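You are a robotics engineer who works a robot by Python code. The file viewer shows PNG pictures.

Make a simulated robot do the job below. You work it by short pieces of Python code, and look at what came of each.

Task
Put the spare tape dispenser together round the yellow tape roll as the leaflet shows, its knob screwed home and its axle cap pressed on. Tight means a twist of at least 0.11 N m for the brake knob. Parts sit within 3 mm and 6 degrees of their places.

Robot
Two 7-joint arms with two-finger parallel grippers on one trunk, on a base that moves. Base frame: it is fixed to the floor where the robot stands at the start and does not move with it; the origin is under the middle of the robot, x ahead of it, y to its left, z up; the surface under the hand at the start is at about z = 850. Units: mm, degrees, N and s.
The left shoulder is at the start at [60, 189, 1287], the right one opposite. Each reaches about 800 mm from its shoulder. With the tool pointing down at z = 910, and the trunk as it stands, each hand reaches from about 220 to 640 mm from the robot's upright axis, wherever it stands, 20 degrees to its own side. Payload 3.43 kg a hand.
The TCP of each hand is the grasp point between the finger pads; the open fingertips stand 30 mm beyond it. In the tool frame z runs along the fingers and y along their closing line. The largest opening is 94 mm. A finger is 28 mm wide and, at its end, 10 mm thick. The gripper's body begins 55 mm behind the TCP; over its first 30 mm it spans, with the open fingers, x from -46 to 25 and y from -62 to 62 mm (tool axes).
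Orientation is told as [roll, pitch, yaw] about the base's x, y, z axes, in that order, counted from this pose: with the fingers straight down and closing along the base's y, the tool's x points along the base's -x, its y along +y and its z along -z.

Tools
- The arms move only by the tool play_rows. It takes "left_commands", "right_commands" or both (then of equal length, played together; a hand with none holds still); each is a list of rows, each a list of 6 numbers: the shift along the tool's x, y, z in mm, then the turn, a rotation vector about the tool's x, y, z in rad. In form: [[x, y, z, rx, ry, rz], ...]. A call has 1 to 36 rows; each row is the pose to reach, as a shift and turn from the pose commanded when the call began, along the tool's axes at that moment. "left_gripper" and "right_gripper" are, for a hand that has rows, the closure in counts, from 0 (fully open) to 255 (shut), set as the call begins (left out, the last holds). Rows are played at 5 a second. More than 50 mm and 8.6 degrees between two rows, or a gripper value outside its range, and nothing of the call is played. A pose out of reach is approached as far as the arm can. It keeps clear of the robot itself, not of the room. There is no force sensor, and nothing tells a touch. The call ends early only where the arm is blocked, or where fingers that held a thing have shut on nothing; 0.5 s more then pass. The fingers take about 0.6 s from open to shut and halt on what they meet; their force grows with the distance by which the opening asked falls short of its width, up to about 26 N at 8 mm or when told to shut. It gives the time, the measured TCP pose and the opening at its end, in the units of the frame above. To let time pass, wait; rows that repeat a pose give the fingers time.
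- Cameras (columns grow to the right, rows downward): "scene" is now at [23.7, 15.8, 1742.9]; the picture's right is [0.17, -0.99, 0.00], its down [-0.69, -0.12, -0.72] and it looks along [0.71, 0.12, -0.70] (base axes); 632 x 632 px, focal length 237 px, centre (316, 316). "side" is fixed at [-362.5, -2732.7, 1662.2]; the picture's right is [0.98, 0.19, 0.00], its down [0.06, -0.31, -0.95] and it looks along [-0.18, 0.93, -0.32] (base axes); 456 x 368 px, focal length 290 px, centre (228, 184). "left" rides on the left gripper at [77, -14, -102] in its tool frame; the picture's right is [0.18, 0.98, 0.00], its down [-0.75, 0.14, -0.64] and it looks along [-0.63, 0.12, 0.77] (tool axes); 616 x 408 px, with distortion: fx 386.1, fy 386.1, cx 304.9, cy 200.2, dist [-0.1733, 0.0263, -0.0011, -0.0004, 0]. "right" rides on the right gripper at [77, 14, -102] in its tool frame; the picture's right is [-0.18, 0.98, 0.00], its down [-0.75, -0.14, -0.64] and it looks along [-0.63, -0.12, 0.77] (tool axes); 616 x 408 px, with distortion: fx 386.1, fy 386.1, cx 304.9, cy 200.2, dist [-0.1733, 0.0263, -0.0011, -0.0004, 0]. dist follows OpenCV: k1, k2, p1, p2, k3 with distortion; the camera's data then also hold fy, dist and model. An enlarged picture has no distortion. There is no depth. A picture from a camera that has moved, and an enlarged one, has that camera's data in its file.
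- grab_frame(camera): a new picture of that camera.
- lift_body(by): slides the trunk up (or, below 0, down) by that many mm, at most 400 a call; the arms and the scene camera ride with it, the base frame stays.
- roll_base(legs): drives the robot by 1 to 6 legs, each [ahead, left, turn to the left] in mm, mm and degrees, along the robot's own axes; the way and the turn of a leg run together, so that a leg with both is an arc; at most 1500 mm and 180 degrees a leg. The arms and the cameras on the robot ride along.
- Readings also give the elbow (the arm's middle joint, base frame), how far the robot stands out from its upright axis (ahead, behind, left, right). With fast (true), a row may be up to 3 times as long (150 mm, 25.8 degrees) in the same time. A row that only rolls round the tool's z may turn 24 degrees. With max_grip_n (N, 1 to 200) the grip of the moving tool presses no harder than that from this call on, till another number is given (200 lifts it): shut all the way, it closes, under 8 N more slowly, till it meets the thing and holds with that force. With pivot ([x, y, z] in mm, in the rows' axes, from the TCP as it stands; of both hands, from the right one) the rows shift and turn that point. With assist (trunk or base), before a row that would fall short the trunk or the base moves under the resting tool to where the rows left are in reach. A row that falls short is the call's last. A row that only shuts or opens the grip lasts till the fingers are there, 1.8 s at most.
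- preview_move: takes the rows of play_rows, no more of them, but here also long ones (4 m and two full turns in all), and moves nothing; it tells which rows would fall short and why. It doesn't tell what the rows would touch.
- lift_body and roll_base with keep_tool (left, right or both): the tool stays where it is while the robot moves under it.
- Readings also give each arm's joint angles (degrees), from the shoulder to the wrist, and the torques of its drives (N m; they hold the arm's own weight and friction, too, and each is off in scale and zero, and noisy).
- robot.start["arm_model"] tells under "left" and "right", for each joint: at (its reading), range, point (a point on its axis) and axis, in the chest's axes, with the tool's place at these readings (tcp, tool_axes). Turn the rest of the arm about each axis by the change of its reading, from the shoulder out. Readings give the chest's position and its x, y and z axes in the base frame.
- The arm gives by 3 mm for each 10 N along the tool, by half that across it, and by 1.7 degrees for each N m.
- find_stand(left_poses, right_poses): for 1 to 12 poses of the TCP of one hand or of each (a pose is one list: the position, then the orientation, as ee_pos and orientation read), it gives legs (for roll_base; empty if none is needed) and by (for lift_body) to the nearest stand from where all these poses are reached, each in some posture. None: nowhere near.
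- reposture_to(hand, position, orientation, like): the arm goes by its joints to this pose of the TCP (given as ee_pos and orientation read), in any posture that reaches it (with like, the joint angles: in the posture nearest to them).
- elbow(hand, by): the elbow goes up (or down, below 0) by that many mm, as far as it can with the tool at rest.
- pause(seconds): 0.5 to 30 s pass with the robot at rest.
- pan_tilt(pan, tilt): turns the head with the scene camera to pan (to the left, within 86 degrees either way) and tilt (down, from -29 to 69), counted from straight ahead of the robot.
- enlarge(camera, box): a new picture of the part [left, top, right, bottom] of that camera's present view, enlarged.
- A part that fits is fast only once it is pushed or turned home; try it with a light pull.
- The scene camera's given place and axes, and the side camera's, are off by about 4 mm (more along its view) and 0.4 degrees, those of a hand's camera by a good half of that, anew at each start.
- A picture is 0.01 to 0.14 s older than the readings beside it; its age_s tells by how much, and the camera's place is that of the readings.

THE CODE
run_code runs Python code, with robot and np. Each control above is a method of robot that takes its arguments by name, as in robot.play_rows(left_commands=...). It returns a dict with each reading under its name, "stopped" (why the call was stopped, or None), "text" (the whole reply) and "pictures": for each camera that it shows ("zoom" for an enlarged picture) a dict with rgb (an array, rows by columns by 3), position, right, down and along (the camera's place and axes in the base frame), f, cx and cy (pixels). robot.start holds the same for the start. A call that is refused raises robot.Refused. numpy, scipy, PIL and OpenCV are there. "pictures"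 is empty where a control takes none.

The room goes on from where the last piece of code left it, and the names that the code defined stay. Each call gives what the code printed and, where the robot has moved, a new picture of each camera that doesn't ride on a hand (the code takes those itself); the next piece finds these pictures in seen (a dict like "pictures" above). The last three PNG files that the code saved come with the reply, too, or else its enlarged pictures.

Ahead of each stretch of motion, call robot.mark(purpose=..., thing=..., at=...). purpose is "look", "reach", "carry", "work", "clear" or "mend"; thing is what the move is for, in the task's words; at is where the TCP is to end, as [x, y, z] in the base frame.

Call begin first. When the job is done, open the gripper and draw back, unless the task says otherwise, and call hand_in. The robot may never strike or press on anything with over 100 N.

Request:
begin()

```text
The code runs in /workdir/runs/start0.
time_s: 0.0
left_ee_pos: [323.4, 433.9, 1148.5]
left_orientation: [0.0, -0.1, 0.0]
left_gripper_width: 93.9
left_joint angles: [43.0, 18.1, 16.0, 109.0, 0.1, 36.9, -43.1]
left_joint torques: [-0.02, -9.93, -9.22, -4.72, 0.11, -0.08, -0.01]
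left_elbow: [184.7, 304.0, 1549.6]
right_ee_pos: [333.8, -104.8, 1107.2]
right_orientation: [-0.1, 0.2, 0.1]
right_gripper_width: 94.0
right_joint angles: [-16.7, 16.1, 16.3, 127.4, 0.0, 20.1, 16.7]
right_joint torques: [-0.06, -7.73, -6.28, -1.56, 0.09, -0.07, 0.01]
right_elbow: [212.7, -142.7, 1551.9]
trunk travel left (down, up): [-859.0, 131.0]
robot x, y, heading: [-2.9, 0.2, 0.0]
stands out: [383.0, 230.0, 495.0, 269.0]
chest position: [1.4, 1.7, 1286.5]
chest axes: [[1.0, 0.0, -0.0011], [0.0, 1.0, -0.0009], [0.0011, 0.0009, 1.0]]
head pan, tilt: [9.8, 44.0]
at 0 s; pictures: scene, side
```

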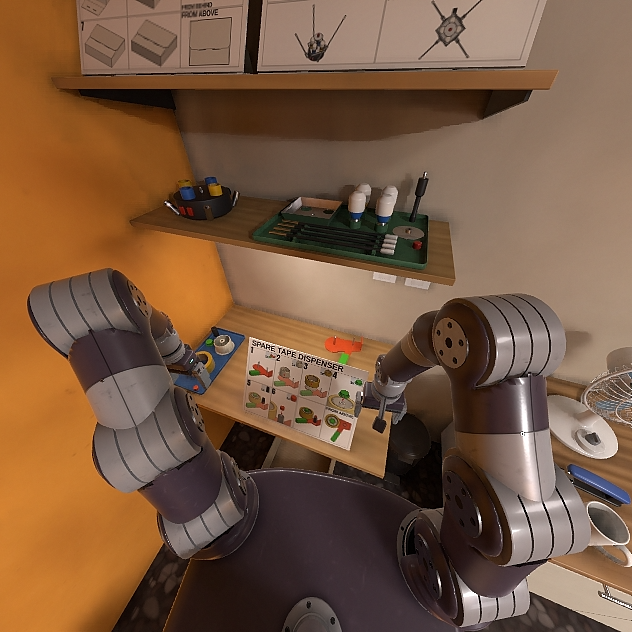

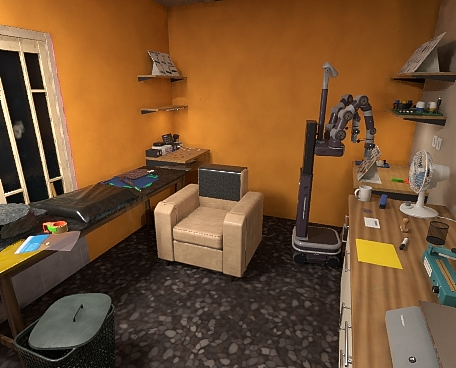

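```python
from PIL import Image
import cv2, json
def save(pic,name,scale=1):
    im=Image.fromarray(pic['rgb'])
    if scale!=1: im=im.resize((int(im.width*scale),int(im.height*scale)),Image.LANCZOS)
    im.save(name)
r=robot.enlarge(camera='scene',box=[235,325,375,465])
print(r['text']); z=r['pictures']['zoom']; print({k:v for k,v in z.items() if k!='rgb'}, z['rgb'].shape)
save(z,'a.png')
r=robot.grab_frame(camera='left'); save(r['pictures']['left'],'b.png',1.5)
r=robot.grab_frame(camera='right'); save(r['pictures']['right'],'c.png',1.5)
print(r['text'])
print(robot.start['arm_model'])
```

```text
4.52 times; it has an f, cx and cy of its own
{'position': array([  23.7,   15.8, 1742.9]), 'right': array([ 1.702e-01, -9.854e-01,  7.000e-04]), 'down': array([-0.6853, -0.1189, -0.7185]), 'along': array([ 0.7081,  0.1218, -0.6956]), 'f': 1071.5, 'cx': 365.7, 'cy': -40.6, 'age_s': 0.099} (632, 632, 3)
taken
{'left': {'at': [42.97, 18.09, 15.99, 108.98, 0.09, 36.92, -43.07], 'range': [[-129.0, 129.0], [-18.0, 155.0], [-26.0, 95.0], [2.0, 147.0], [-164.0, 164.0], [-115.0, 55.0], [-172.0, 172.0]], 'point': [[58.7, 187.7, -99.4], [58.6, 187.6, 0.6], [94.5, 221.1, 151.6], [180.5, 301.2, 263.9], [238.9, 355.6, 215.6], [319.9, 431.1, 68.8], [320.1, 431.1, -1.2]], 'axis': [[-0.0011, -0.0009, 1.0], [-0.6817, 0.7317, -0.0001], [-0.6817, 0.7317, -0.0001], [-0.6817, 0.7317, -0.0001], [-0.4406, -0.4104, 0.7984], [-0.6826, 0.7308, -0.001], [-0.002, -0.0004, 1.0]], 'slides': [False, False, False, False, False, False, False], 'tcp': [320.3, 431.2, -136.2], 'tool_axes': [[-1.0, 0.0004, -0.002], [0.0004, 1.0, 0.0004], [0.002, 0.0004, -1.0]]}, 'right': {'at': [-16.65, 16.1, 16.32, 127.44, -0.01, 20.14, 16.66], 'range': [[-129.0, 129.0], [-18.0, 155.0], [-26.0, 95.0], [2.0, 147.0], [-164.0, 164.0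], [-115.0, 55.0], [-172.0, 172.0]], 'point': [[58.7, -189.9, -99.7], [58.6, -190.0, 0.3], [100.6, -177.6, 152.9], [210.1, -144.9, 268.4], [269.9, -127.0, 199.2], [330.7, -108.7, 26.6], [330.8, -108.6, -43.4]], 'axis': [[0.0011, 0.0009, -1.0], [-0.2865, 0.9581, 0.0006], [-0.2865, 0.9581, 0.0006], [-0.2865, 0.9581, 0.0006], [0.3308, 0.0995, -0.9385], [-0.2867, 0.958, 0.0005], [0.001, 0.0008, -1.0]], 'slides': [False, False, False, False, False, False, False], 'tcp': [331.0, -108.5, -178.4], 'tool_axes': [[-1.0, 0.0, -0.001], [0.0, 1.0, 0.0008], [0.001, 0.0008, -1.0]]}}
at 0 s; pictures: a.png, b.png, c.png
```

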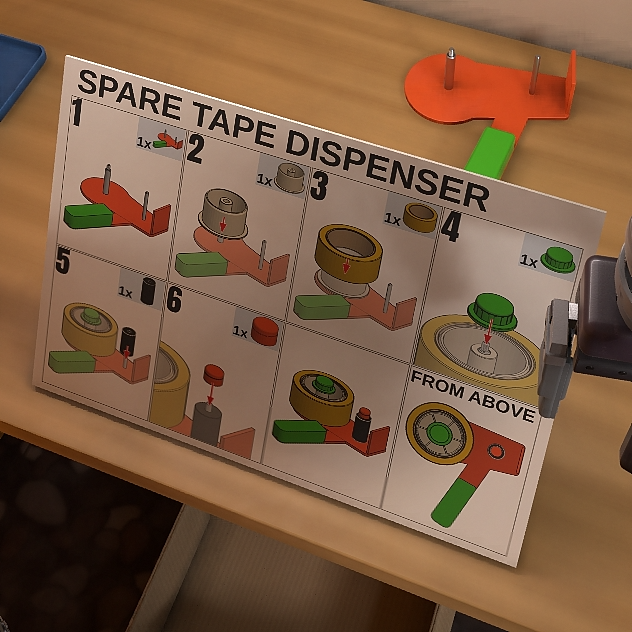

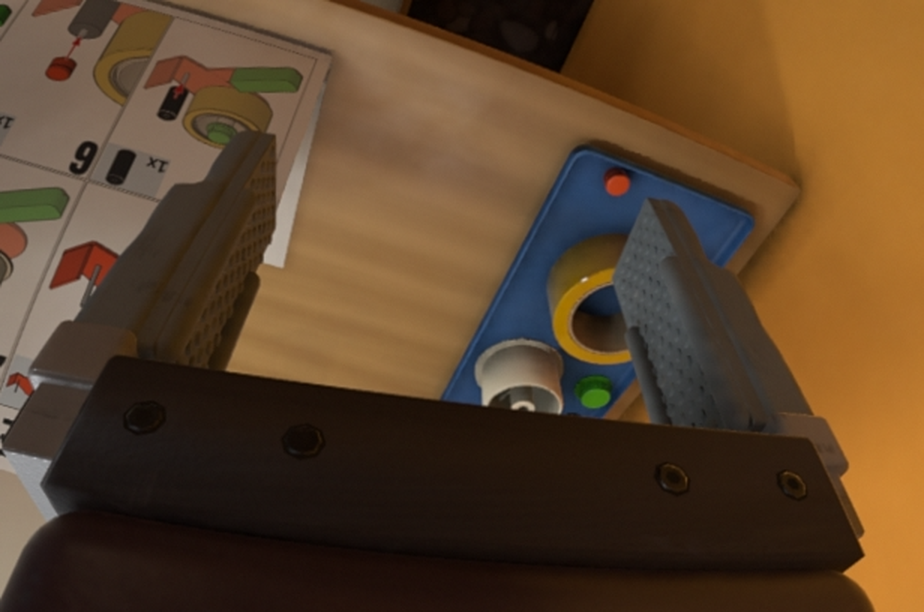

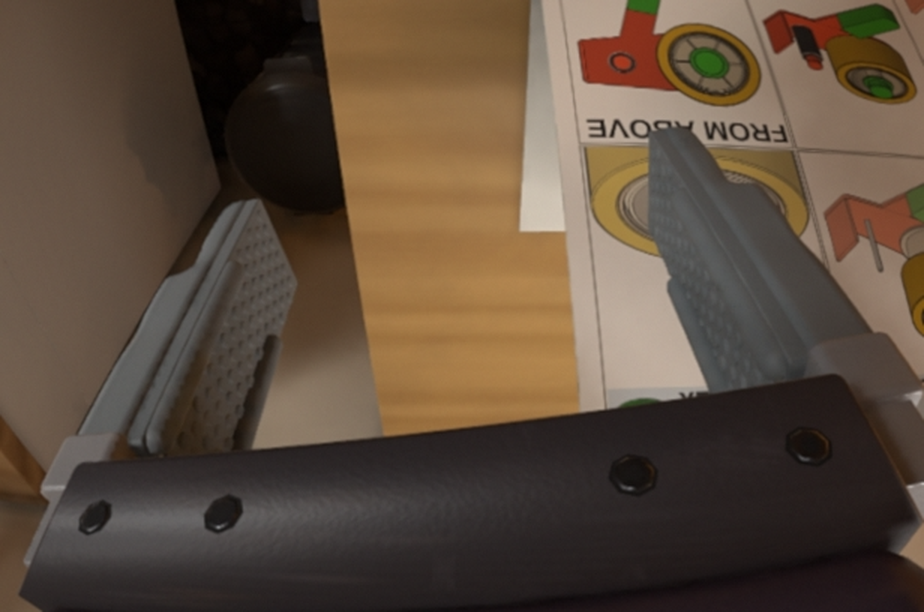

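```python
def zoom(cam,box,name,scale=1):
    r=robot.enlarge(camera=cam,box=box); z=r['pictures']['zoom']; save(z,name,scale); return z
z1=zoom('scene',[240,335,310,405],'a.png',1.5)
z2=zoom('scene',[298,355,368,425],'b.png',1.5)
z3=zoom('scene',[240,375,330,450],'c.png',1.5)
```

```text
at 0 s; pictures: a.png, b.png, c.png
```

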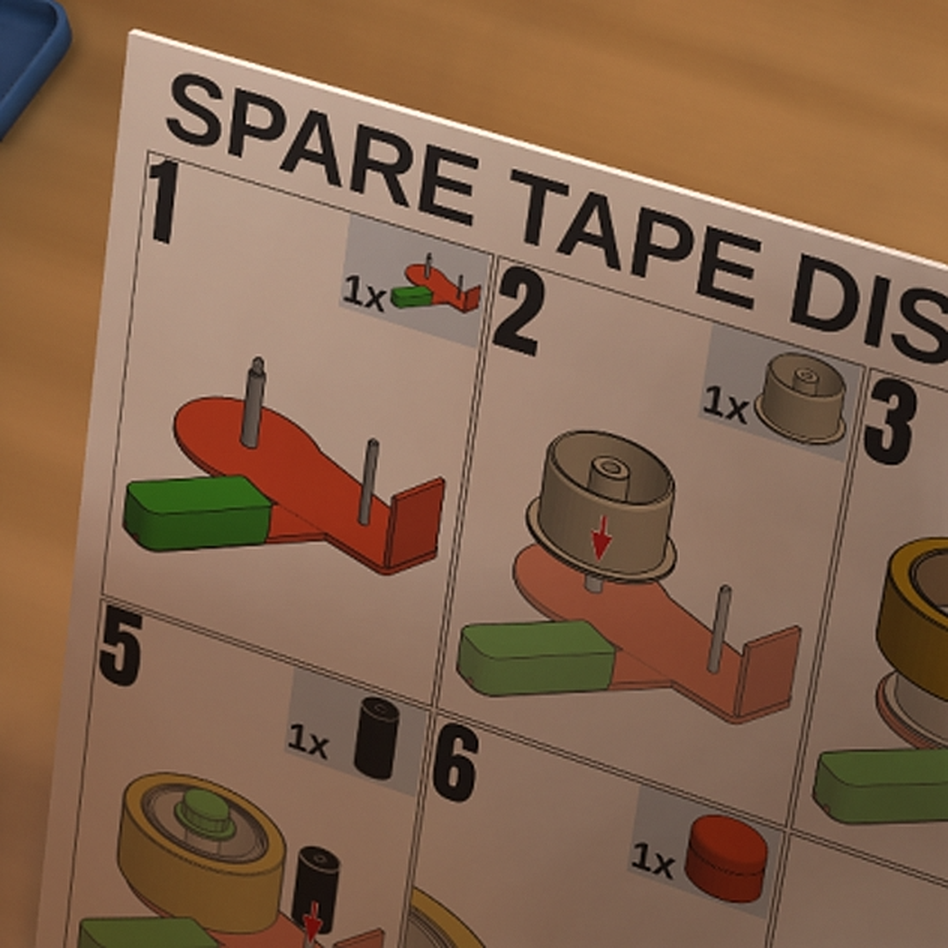

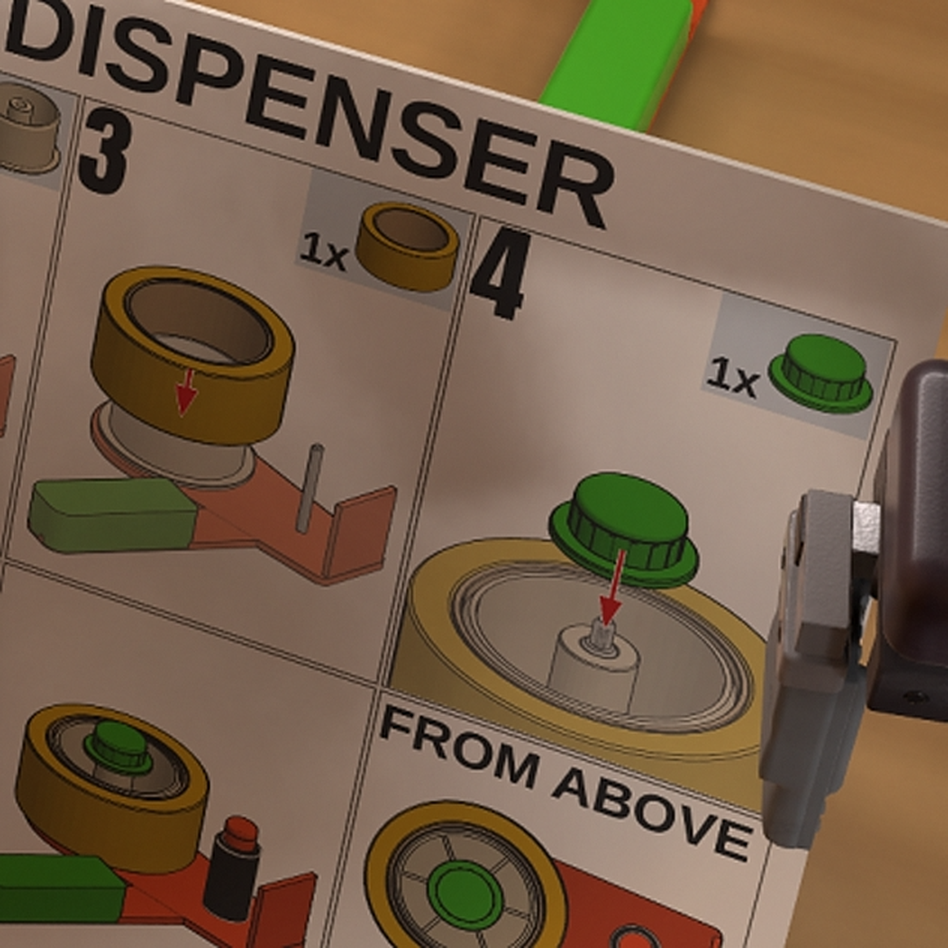

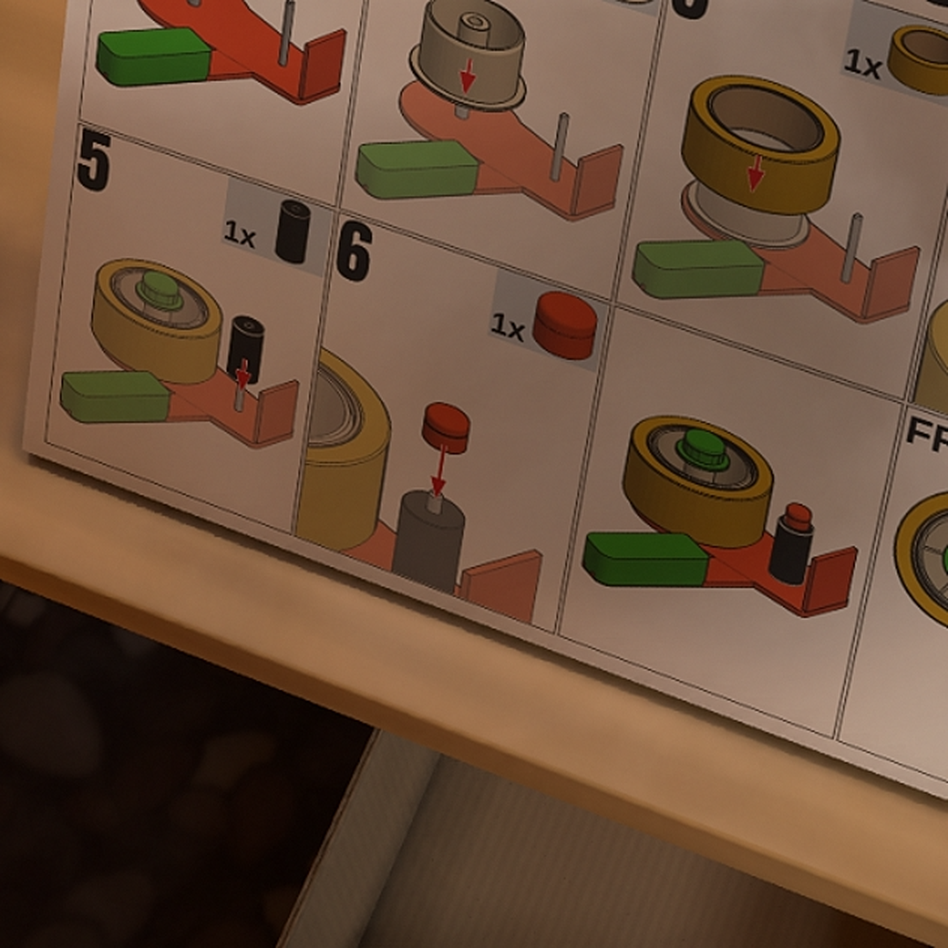

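```python
zt=zoom('scene',[160,310,260,410],'a.png',1.5)
zf=zoom('scene',[315,320,375,380],'b.png',1.5)
zs=zoom('side',[340,120,440,220],'c.png',1.5)
```

```text
at 0 s; pictures: a.png, b.png, c.png
```

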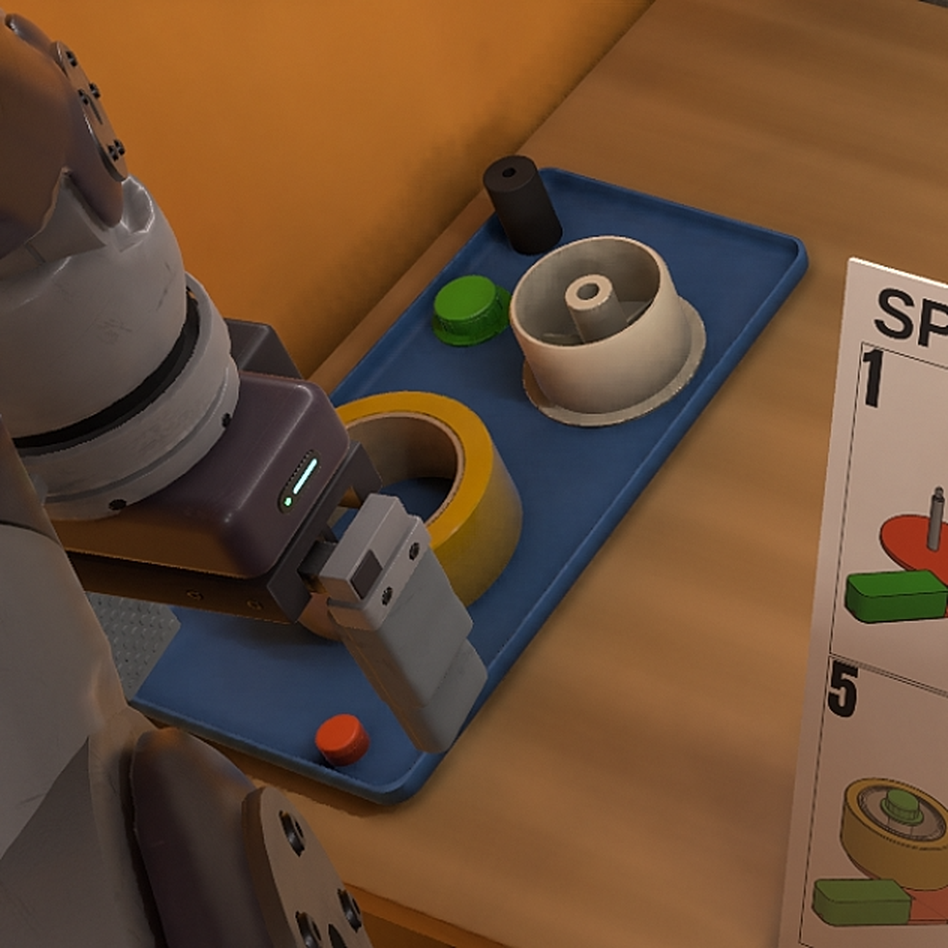

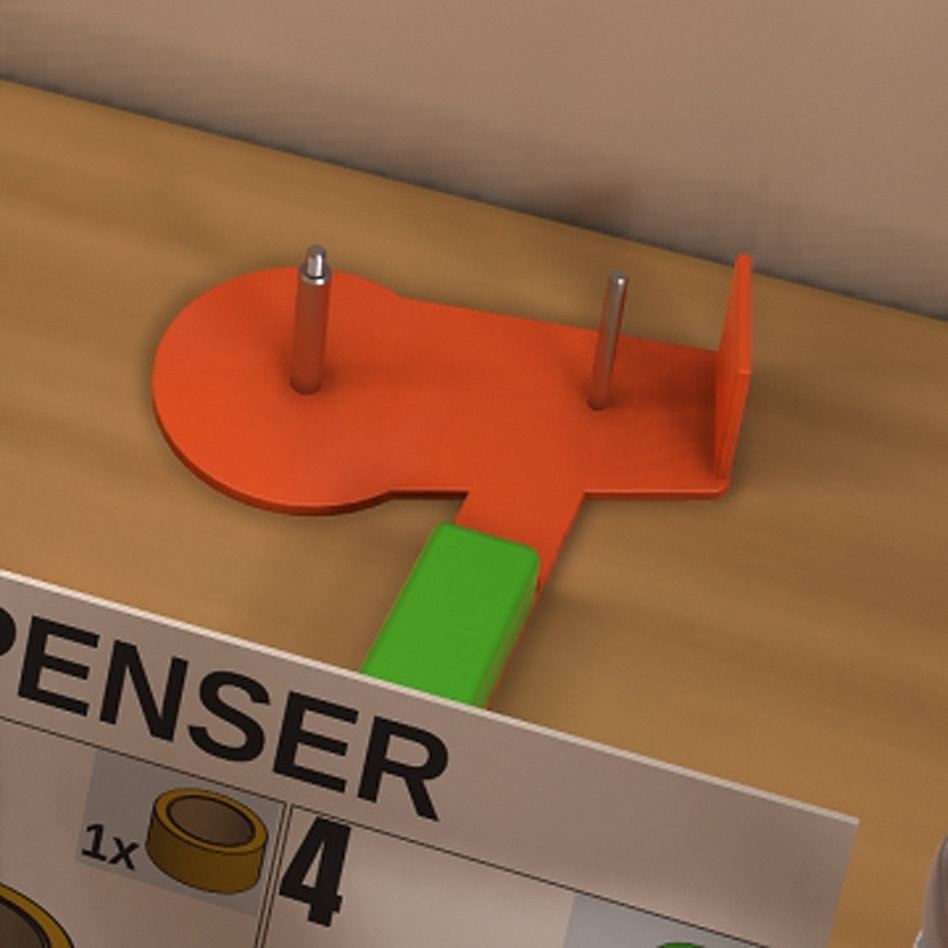

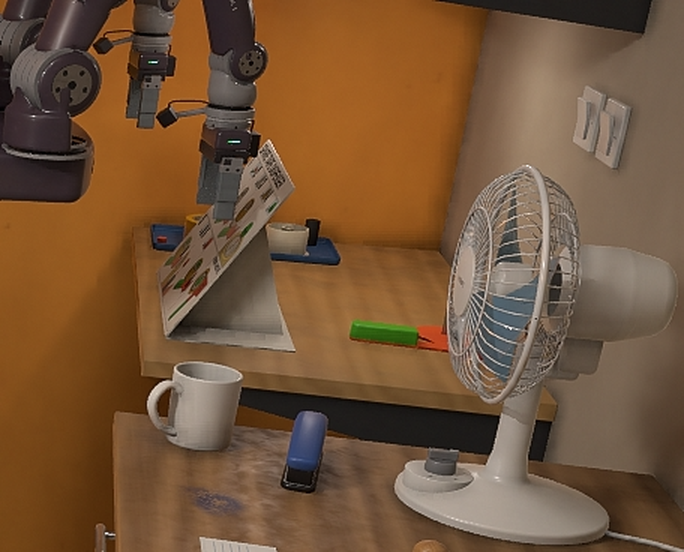

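```python
def ray(p,u,v):
    if 'dist' in p and p.get('dist') is not None:
        K=np.array([[p['f'],0,p['cx']],[0,p.get('fy',p['f']),p['cy']],[0,0,1.]])
        xy=cv2.undistortPointsIter(np.array([[[u,v]]],float),K,np.array(p['dist'],float),None,None,(3,100,1e-9))[0,0]
    else: xy=((u-p['cx'])/p['f'],(v-p['cy'])/p['f'])
    d=np.array(p['along'])+xy[0]*np.array(p['right'])+xy[1]*np.array(p['down'])
    return np.array(p['position'],float),d/np.linalg.norm(d)
def hit(p,u,v,z,s=1):
    o,d=ray(p,u/s,v/s); return o+d*(z-o[2])/d[2]
def tri(*obs):
    A=np.zeros((3,3));b=np.zeros(3);rs=[]
    for p,u,v,s in obs:
        o,d=ray(p,u/s,v/s); M=np.eye(3)-np.outer(d,d);A+=M;b+=M@o;rs.append((o,M))
    x=np.linalg.solve(A,b); return x,[round(float(np.linalg.norm(M@(x-o))),1) for o,M in rs]
def proj(p,X):
    X=np.atleast_2d(np.array(X,float))-np.array(p['position'])
    c=np.stack([X@p['right'],X@p['down'],X@p['along']],1)
    if p.get('dist') is not None:
        K=np.array([[p['f'],0,p['cx']],[0,p.get('fy',p['f']),p['cy']],[0,0,1.]])
        return cv2.projectPoints(c,np.zeros(3),np.zeros(3),K,np.array(p['dist'],float))[0][:,0]
    return np.stack([p['cx']+p['f']*c[:,0]/c[:,2],p['cy']+p['f']*c[:,1]/c[:,2]],1)
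np.set_printoptions(precision=1,suppress=True)
S0=robot.start['pictures']['scene']; D0=robot.start['pictures']['side']
L0=robot.grab_frame(camera='left')['pictures']['left']; R0=robot.grab_frame(camera='right')['pictures']['right']
print({k:v for k,v in L0.items() if k!='rgb'})
print('cap top',tri((zt,339,733,1.5),(L0,618,184,1.5)))
print('knob top',tri((zt,466,297,1.5),(L0,595,397,1.5)))
print('hub top',tri((zt,588,291,1.5),(L0,523,408,1.5)))
print('roller top',tri((zt,510,173,1.5),(zs,313,220,1.5)))
print('leaflet TL',tri((z,66,56,1),(zs,270,139,1.5)))
print('leaflet TR',tri((z,606,212,1),(zs,296,186,1.5)))
print('leaflet BR',tri((z,516,567,1),(zs,166,338,1.5)))
print('leaflet BL',tri((z,33,386,1),(L0,332,52,1.5)))
for n,u,v in [('spindle base',306,385),('axle base',597,404),('plate right near',722,490),('disc left',153,385)]:
    print(n,hit(zf,u,v,854,1.5))
print('wall',hit(zf,0,80,850,1.5),hit(zf,948,320,850,1.5))
print('table corners',hit(S0,232,303,850),hit(S0,385,477,850),hit(L0,800,187,850,1.5))
print('tray',hit(zt,810,245,860,1.5),hit(zt,540,165,860,1.5),hit(zt,395,805,860,1.5))
zs2=zoom('side',[370,20,456,130],'a.png',2)
zsh=zoom('scene',[110,150,470,310],'b.png',2)
```

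```text
{'position': array([ 246.6,  419.6, 1249.1]), 'right': array([-0.2,  1. , -0. ]), 'down': array([0.8, 0.1, 0.6]), 'along': array([ 0.6,  0.1, -0.8]), 'f': 386.1, 'cx': 304.9, 'cy': 200.2, 'fy': 386.1, 'dist': array([-0.2,  0. , -0. , -0. ,  0. ]), 'model': 'radial', 'age_s': 0.098}
cap top (array([418.2, 569.2, 881.6]), [1.5, 1.5])
knob top (array([646.2, 631.7, 881. ]), [0.6, 0.6])
hub top (array([635.5, 552.5, 914.3]), [0.4, 0.4])
roller top (array([723.3, 640.2, 897.9]), [6.7, 6.7])
leaflet TL (array([ 530.9,  338.7, 1110.1]), [7.2, 7.2])
leaflet TR (array([ 457.8,  -78.4, 1112.7]), [6.7, 6.7])
leaflet BR (array([308.3, -53.2, 848.5]), [6.0, 6.0])
leaflet BL (array([369. , 357.9, 859.9]), [1.3, 1.3])
spindle base [751.   51.4 854. ]
axle base [758.7 -36.  854. ]
plate right near [732.5 -74.4 854. ]
disc left [743.1  97.2 854. ]
wall [865.  165.7 850. ] [ 813.9 -141.3  850. ]
table corners [955.9 664.8 850. ] [ 244.6 -169.4  850. ] [403.2 735.7 850. ]
tray [724.7 488.6 860. ] [754.  653.1 860. ] [399.8 541.8 860. ]
at 0 s; pictures: a.png, b.png
```

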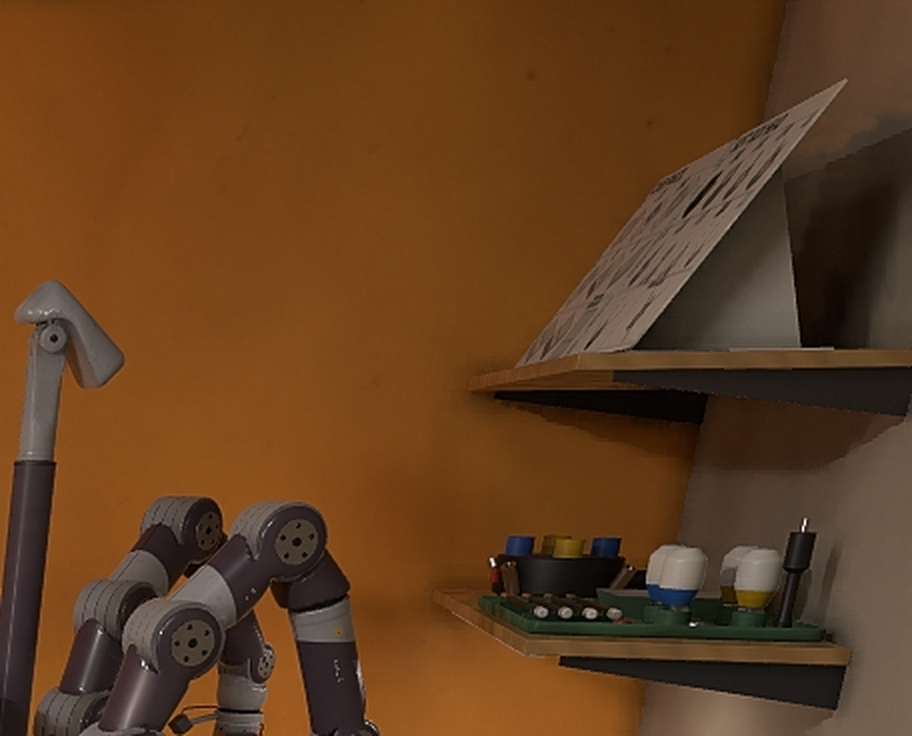

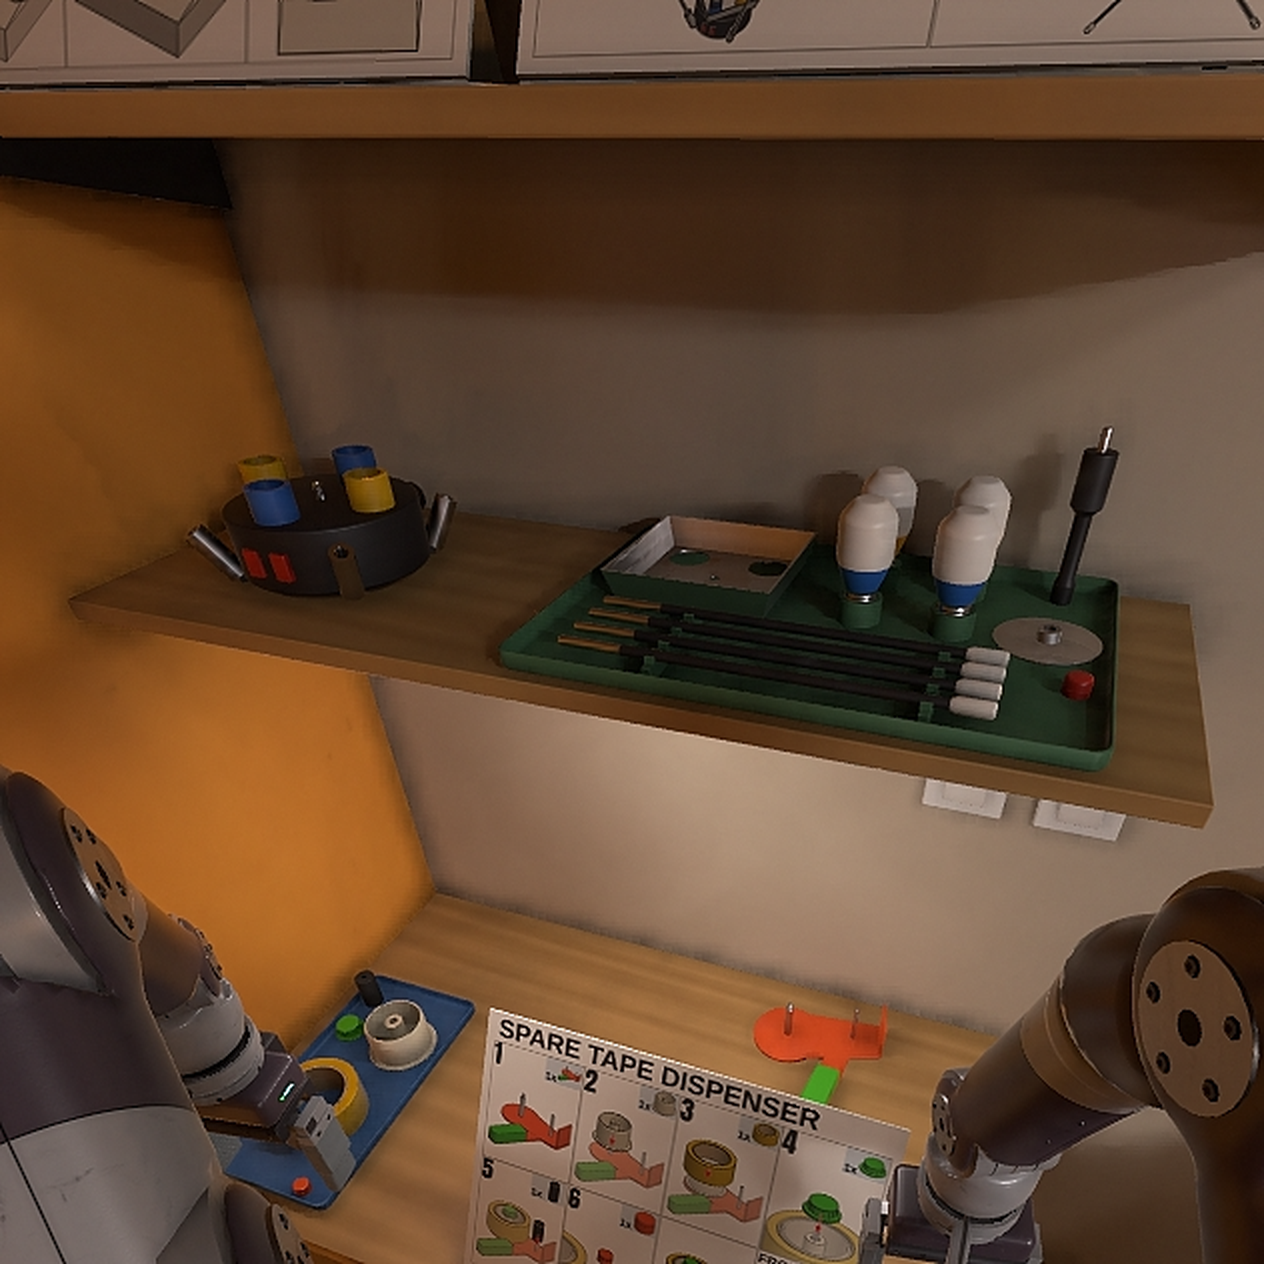

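```python
np.set_printoptions(precision=2,suppress=True)
th=np.radians(-9.5); U=np.array([np.cos(th),np.sin(th),0]); V=np.array([-np.sin(th),np.cos(th),0])
def room(X): X=np.array(X); return np.array([X@U,X@V,X[2]])
for n,o in [('shelf FL top',((zsh,69,600,2),(zs2,433,590,2))),('shelf FR top',((zsh,1213,806,2),(zs2,527,638,2))),('shelf FR bot',((zsh,1205,827,2),(zs2,526,657,2))),('shelf BR top',((zsh,1189,604,2),(zs2,851,647,2))),
  ('upper FL',((S0,53,78,1),(zs2,470,377,2))),('upper FR',((S0,559,70,1),(zs2,581,352,2)))]:
    X,e=tri(*o); print(n,X,e,room(X))
for n,X in [('cap',[418.2, 569.2, 881.6]),('knob',[646.2, 631.7, 881]),('hub',[635.5, 552.5, 914.3]),('roller',[723.3, 640.2, 897.9]),('lTL',[530.9,338.7,1110.1]),('lTR',[457.8,-78.4,1112.7]),('lBR',[308.3,-53.2,848.5]),('lBL',[369,357.9,859.9]),('spindle',[751,51.4,854]),('axle',[758.7,-36,854]),('wall',[865,165.7,850]),('wall',[813.9,-141.3,850]),('corner',[955.9,664.8,850]),('tFR',[244.6,-169.4,850]),('tFL',[403.2,735.7,850])]:
    print(n,room(X))
zb=zoom('side',[270,50,420,280],'a.png',2.5)
zc=zoom('scene',[150,380,480,632],'b.png',1.5)
for yaw in (0,90,-90,180):
    print(yaw,robot.find_stand(left_poses=[[751,51,930,0,0,yaw],[758,-36,930,0,0,yaw],[635,552,900,0,0,yaw],[715,635,900,0,0,yaw],[418,569,890,0,0,yaw]])['text'])
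print(robot.start.keys())
```

```text
shelf FL top [ 659.42  718.92 1441.9 ] [4.2, 4.2] [ 531.72  817.9  1441.9 ]
shelf FR top [ 493.61 -209.46 1447.22] [4.4, 4.4] [ 521.42 -125.12 1447.22]
shelf FR bot [ 496.21 -212.34 1427.46] [2.6, 2.6] [ 524.46 -127.53 1427.46]
shelf BR top [ 807.28 -262.5  1447.71] [4.0, 4.0] [ 839.54 -125.66 1447.71]
upper FL [ 665.48  724.55 1760.  ] [4.2, 4.2] [ 536.76  824.45 1760.  ]
upper FR [ 497.15 -211.39 1759.87] [2.1, 2.1] [ 525.22 -126.44 1759.87]
cap [318.52 630.42 881.6 ]
knob [533.08 729.69 881.  ]
hub [535.6  649.81 914.3 ]
roller [607.72 750.8  897.9 ]
lTL [ 467.72  421.68 1110.1 ]
lTR [ 464.46   -1.77 1112.7 ]
lBR [312.85  -1.59 848.5 ]
lBL [304.87 413.89 859.9 ]
spindle [732.22 174.65 854.  ]
axle [754.24  89.72 854.  ]
wall [825.79 306.19 850.  ]
wall [826.06  -5.03 850.  ]
corner [833.07 813.45 850.  ]
tFR [ 269.2  -126.71  850.  ]
tFL [276.24 792.16 850.  ]
0 legs: None
by: None
90 legs: None
by: None
-90 legs: None
by: None
180 legs: None
by: None
dict_keys(['stopped', 'text', 'time_s', 'left_ee_pos', 'left_orientation', 'left_gripper_width', 'left_joint angles', 'left_joint torques', 'left_elbow', 'right_ee_pos', 'right_orientation', 'right_gripper_width', 'right_joint angles', 'right_joint torques', 'right_elbow', 'trunk travel left (down, up)', 'robot x, y, heading', 'stands out', 'chest position', 'chest axes', 'head pan, tilt', 'pictures', 'arm_model'])
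at 0 s; pictures: scene, side, a.png, b.png
```

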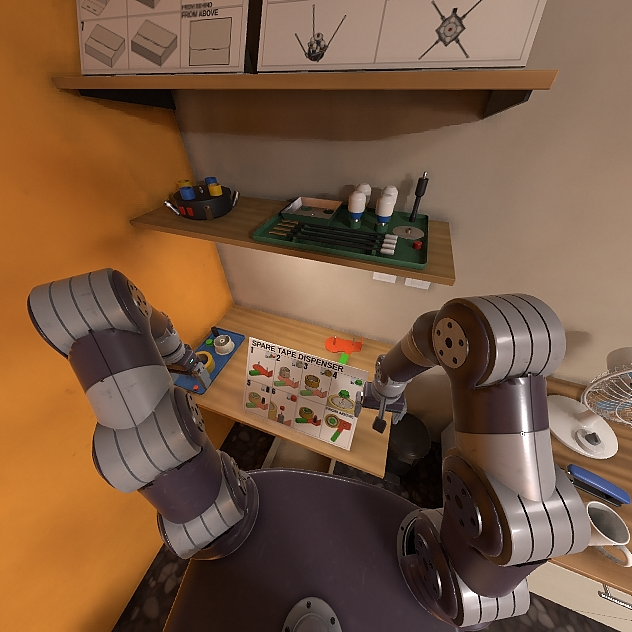

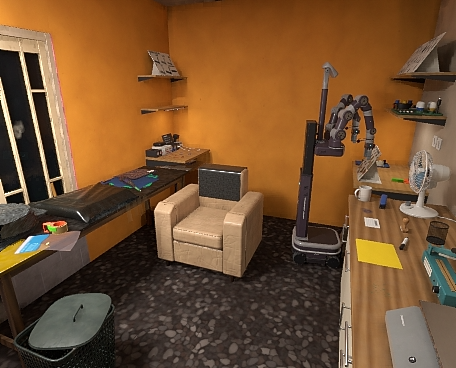

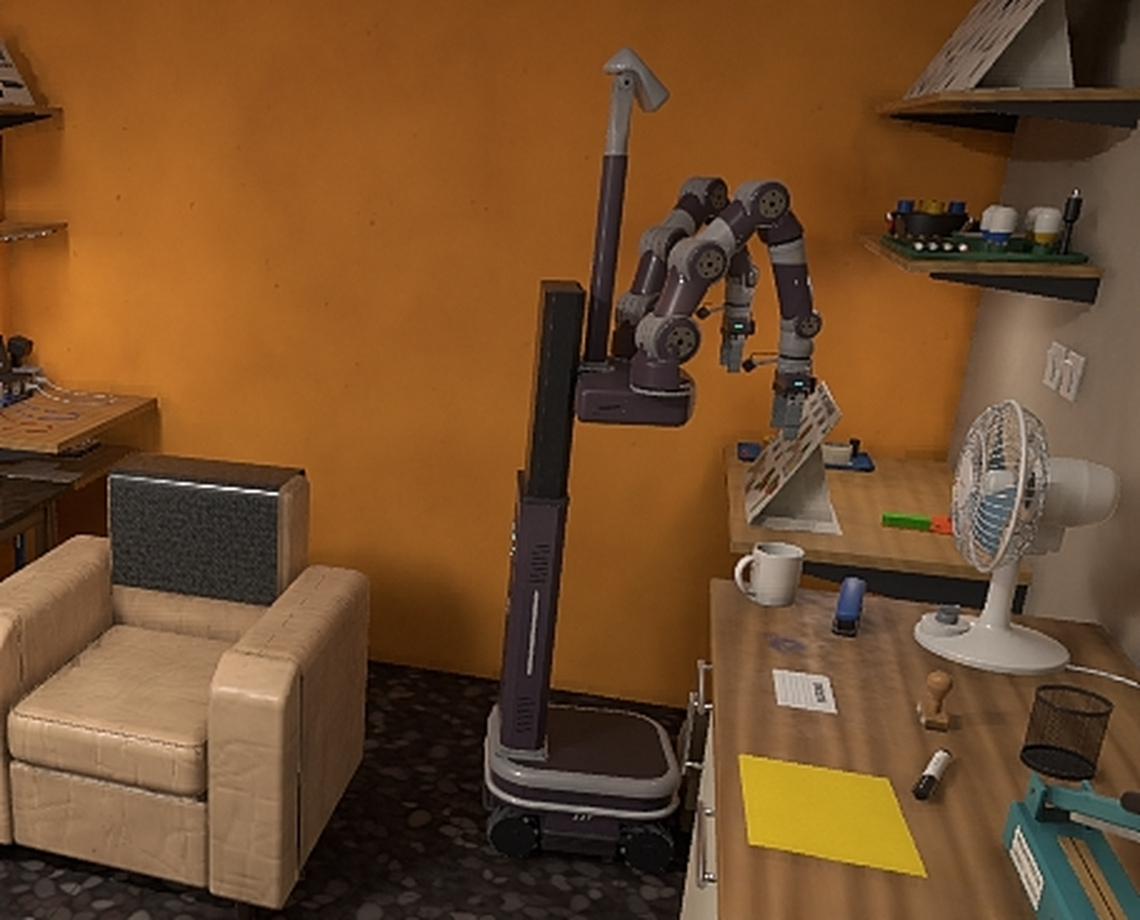

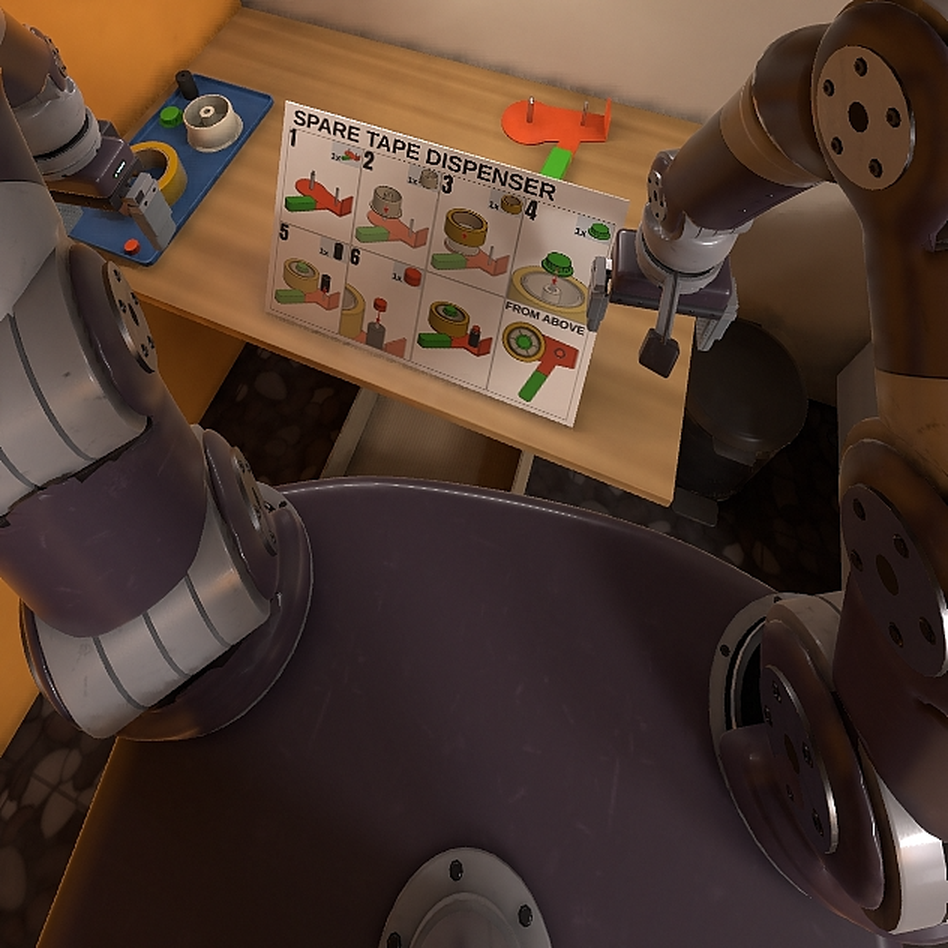

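```python
for n,kw in [('L frame',dict(left_poses=[[751,51,930,0,0,0],[758,-36,930,0,0,0],[751,51,1020,0,0,0]])),
             ('R frame',dict(right_poses=[[751,51,930,0,0,0],[758,-36,930,0,0,0],[751,51,1020,0,0,0]])),
             ('R handle',dict(right_poses=[[660,0,885,0,0,0]])),
             ('L handle',dict(left_poses=[[660,0,885,0,0,0]])),
             ('L tray',dict(left_poses=[[635,552,900,0,0,0],[715,635,900,0,0,0],[418,569,890,0,0,0]])),
             ('L hub',dict(left_poses=[[635,552,900,0,0,0]])),
             ('L hub+spindle',dict(left_poses=[[635,552,900,0,0,0],[751,51,930,0,0,0]])),
             ('R hub',dict(right_poses=[[635,552,900,0,0,0]])),
             ]:
    print(n,robot.find_stand(**kw)['text'].replace('\n',' '))
zb2=zoom('side',[285,200,365,280],'a.png',2.5)
zc2=zoom('scene',[240,410,350,490],'b.png',1.5)
```

```text
L frame legs: [[150.0, -225.0, 0.0], [0.0, 0.0, -30.0]] by: -100.0
R frame legs: [[150.0, -225.0, 0.0], [0.0, 0.0, 60.0]] by: -100.0
R handle legs: [[150.0, -225.0, 0.0], [0.0, 0.0, 60.0]] by: 0.0
L handle legs: [[150.0, -225.0, 0.0], [0.0, 0.0, -15.0]] by: 0.0
L tray legs: [[75.0, 525.0, 0.0], [0.0, 0.0, -15.0]] by: -100.0
L hub legs: [[75.0, 525.0, 0.0], [0.0, 0.0, -15.0]] by: -200.0
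L hub+spindle legs: None by: None
R hub legs: [[75.0, 450.0, 0.0], [0.0, 0.0, 60.0]] by: 0.0
at 0 s; pictures: scene, side, a.png, b.png
```

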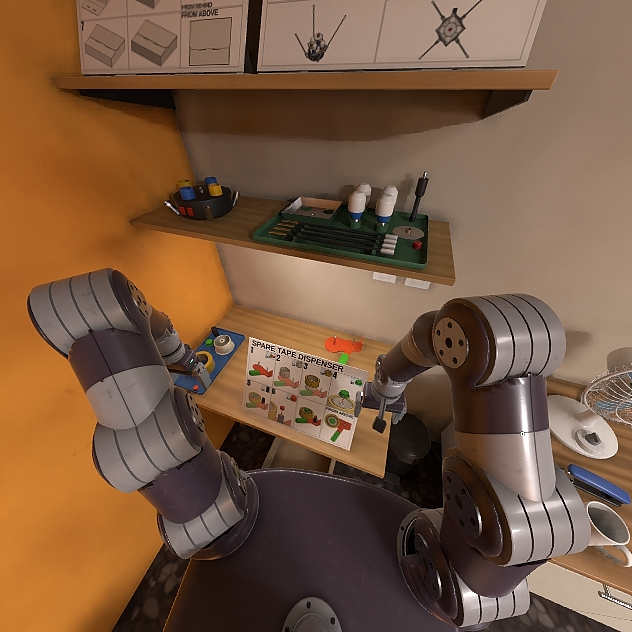

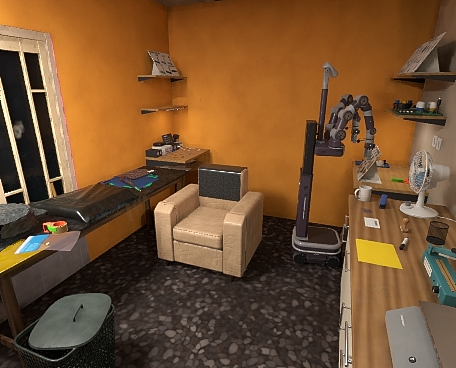

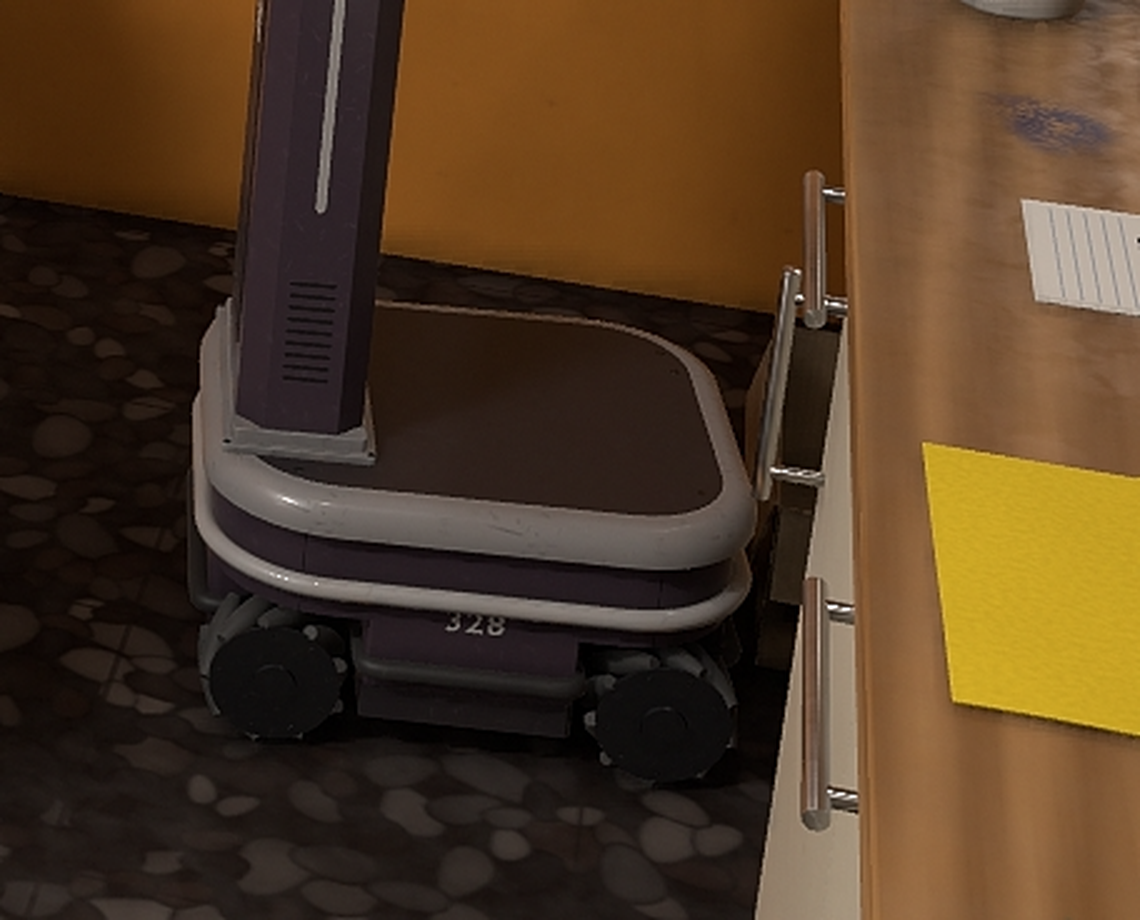

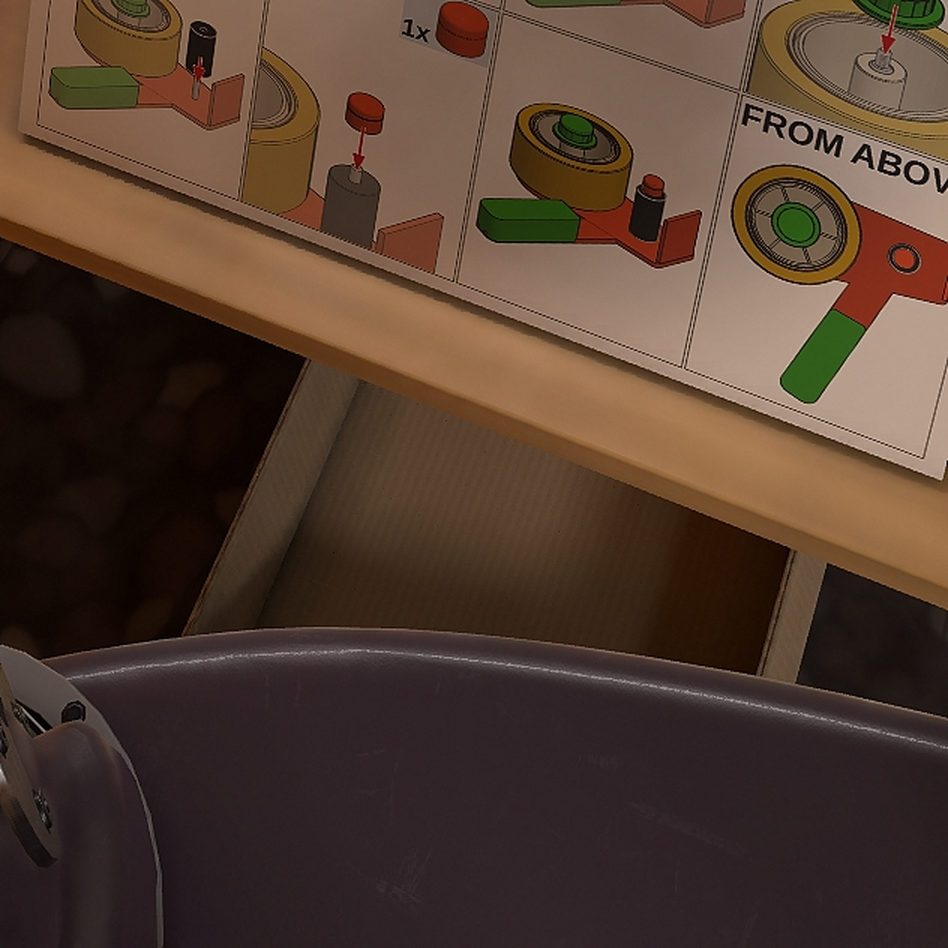

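```python
for h in (150,200,250,300):
    print(h,'L',room(hit(zc2,308,357,h,1.5)),room(hit(zc2,183,635,h,1.5)),'R',room(hit(zc2,793,550,h,1.5)),room(hit(zc2,825,565,h,1.5)),room(hit(zc2,797,683,h,1.5)),'side',room(hit(zb2,778,322,h,2.5)),room(hit(zb2,748,385,h,2.5)),room(hit(zb2,775,510,h,2.5)))
print('floor in box',room(hit(zc2,360,380,5,1.5)),room(hit(zc2,257,628,5,1.5)), 'near bottom',room(hit(zb2,757,665,0,2.5)))
print('wheels',hit(zb2,272,738,0,2.5),hit(zb2,660,782,0,2.5))
for h in (250,280,300):
  print('base top',[hit(zb2,u,v,h,2.5)[:2] for u,v in [(380,300),(600,320),(700,362),(750,500),(735,545),(660,555),(300,520),(205,470),(202,340)]])
zd=zoom('scene',[370,380,632,632],'b.png',1.5)
ze=zoom('scene',[60,400,260,632],'a.png',1.5)
```

```text
150 L [455.31 440.52 150.  ] [268.17 441.26 150.  ] R [452.47  68.54 150.  ] [450.97  45.18 150.  ] [378.31  43.78 150.  ] side [274.07 458.73 150.  ] [247.45 311.05 150.  ] [271.38  75.19 150.  ]
200 L [441.67 427.3  200.  ] [260.41 428.02 200.  ] R [438.92  67.   200.  ] [437.47  44.38 200.  ] [367.09  43.01 200.  ] side [268.1  352.47 200.  ] [242.35 209.67 200.  ] [265.5  -18.39 200.  ]
250 L [428.03 414.08 250.  ] [252.64 414.79 250.  ] R [425.37  65.46 250.  ] [423.97  43.57 250.  ] [355.87  42.25 250.  ] side [262.13 246.21 250.  ] [237.26 108.29 250.  ] [ 259.61 -111.97  250.  ]
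300 L [414.39 400.87 300.  ] [244.87 401.55 300.  ] R [411.82  63.92 300.  ] [410.46  42.77 300.  ] [344.64  41.49 300.  ] side [256.16 139.95 300.  ] [232.17   6.91 300.  ] [ 253.73 -205.55  300.  ]
floor in box [492.95 432.13   5.  ] [312.63 430.48   5.  ] near bottom [274.06  64.08   0.  ]
wheels [-147.22 -180.2     0.  ] [ 170.73 -182.84    0.  ]
base top [array([-56.02, 175.03]), array([139.52, 172.32]), array([216.96, 104.5 ]), array([ 220.12, -140.37]), array([ 196.29, -217.16]), array([ 134.75, -244.78]), array([-146.17, -244.68]), array([-220.98, -176.74]), array([-219.66,   61.84])]
base top [array([-62.53, 113.26]), array([128.85, 110.6 ]), array([204.65,  44.23]), array([ 207.75, -195.44]), array([ 184.42, -270.6 ]), array([ 124.19, -297.63]), array([-150.76, -297.53]), array([-223.98, -231.03]), array([-222.69,    2.47])]
base top [array([-66.87,  72.08]), array([121.74,  69.46]), array([196.45,   4.05]), array([ 199.5 , -232.15]), array([ 176.5 , -306.23]), array([ 117.15, -332.87]), array([-153.83, -332.77]), array([-225.99, -267.23]), array([-224.72,  -37.1 ])]
at 0 s; pictures: b.png, a.png
```

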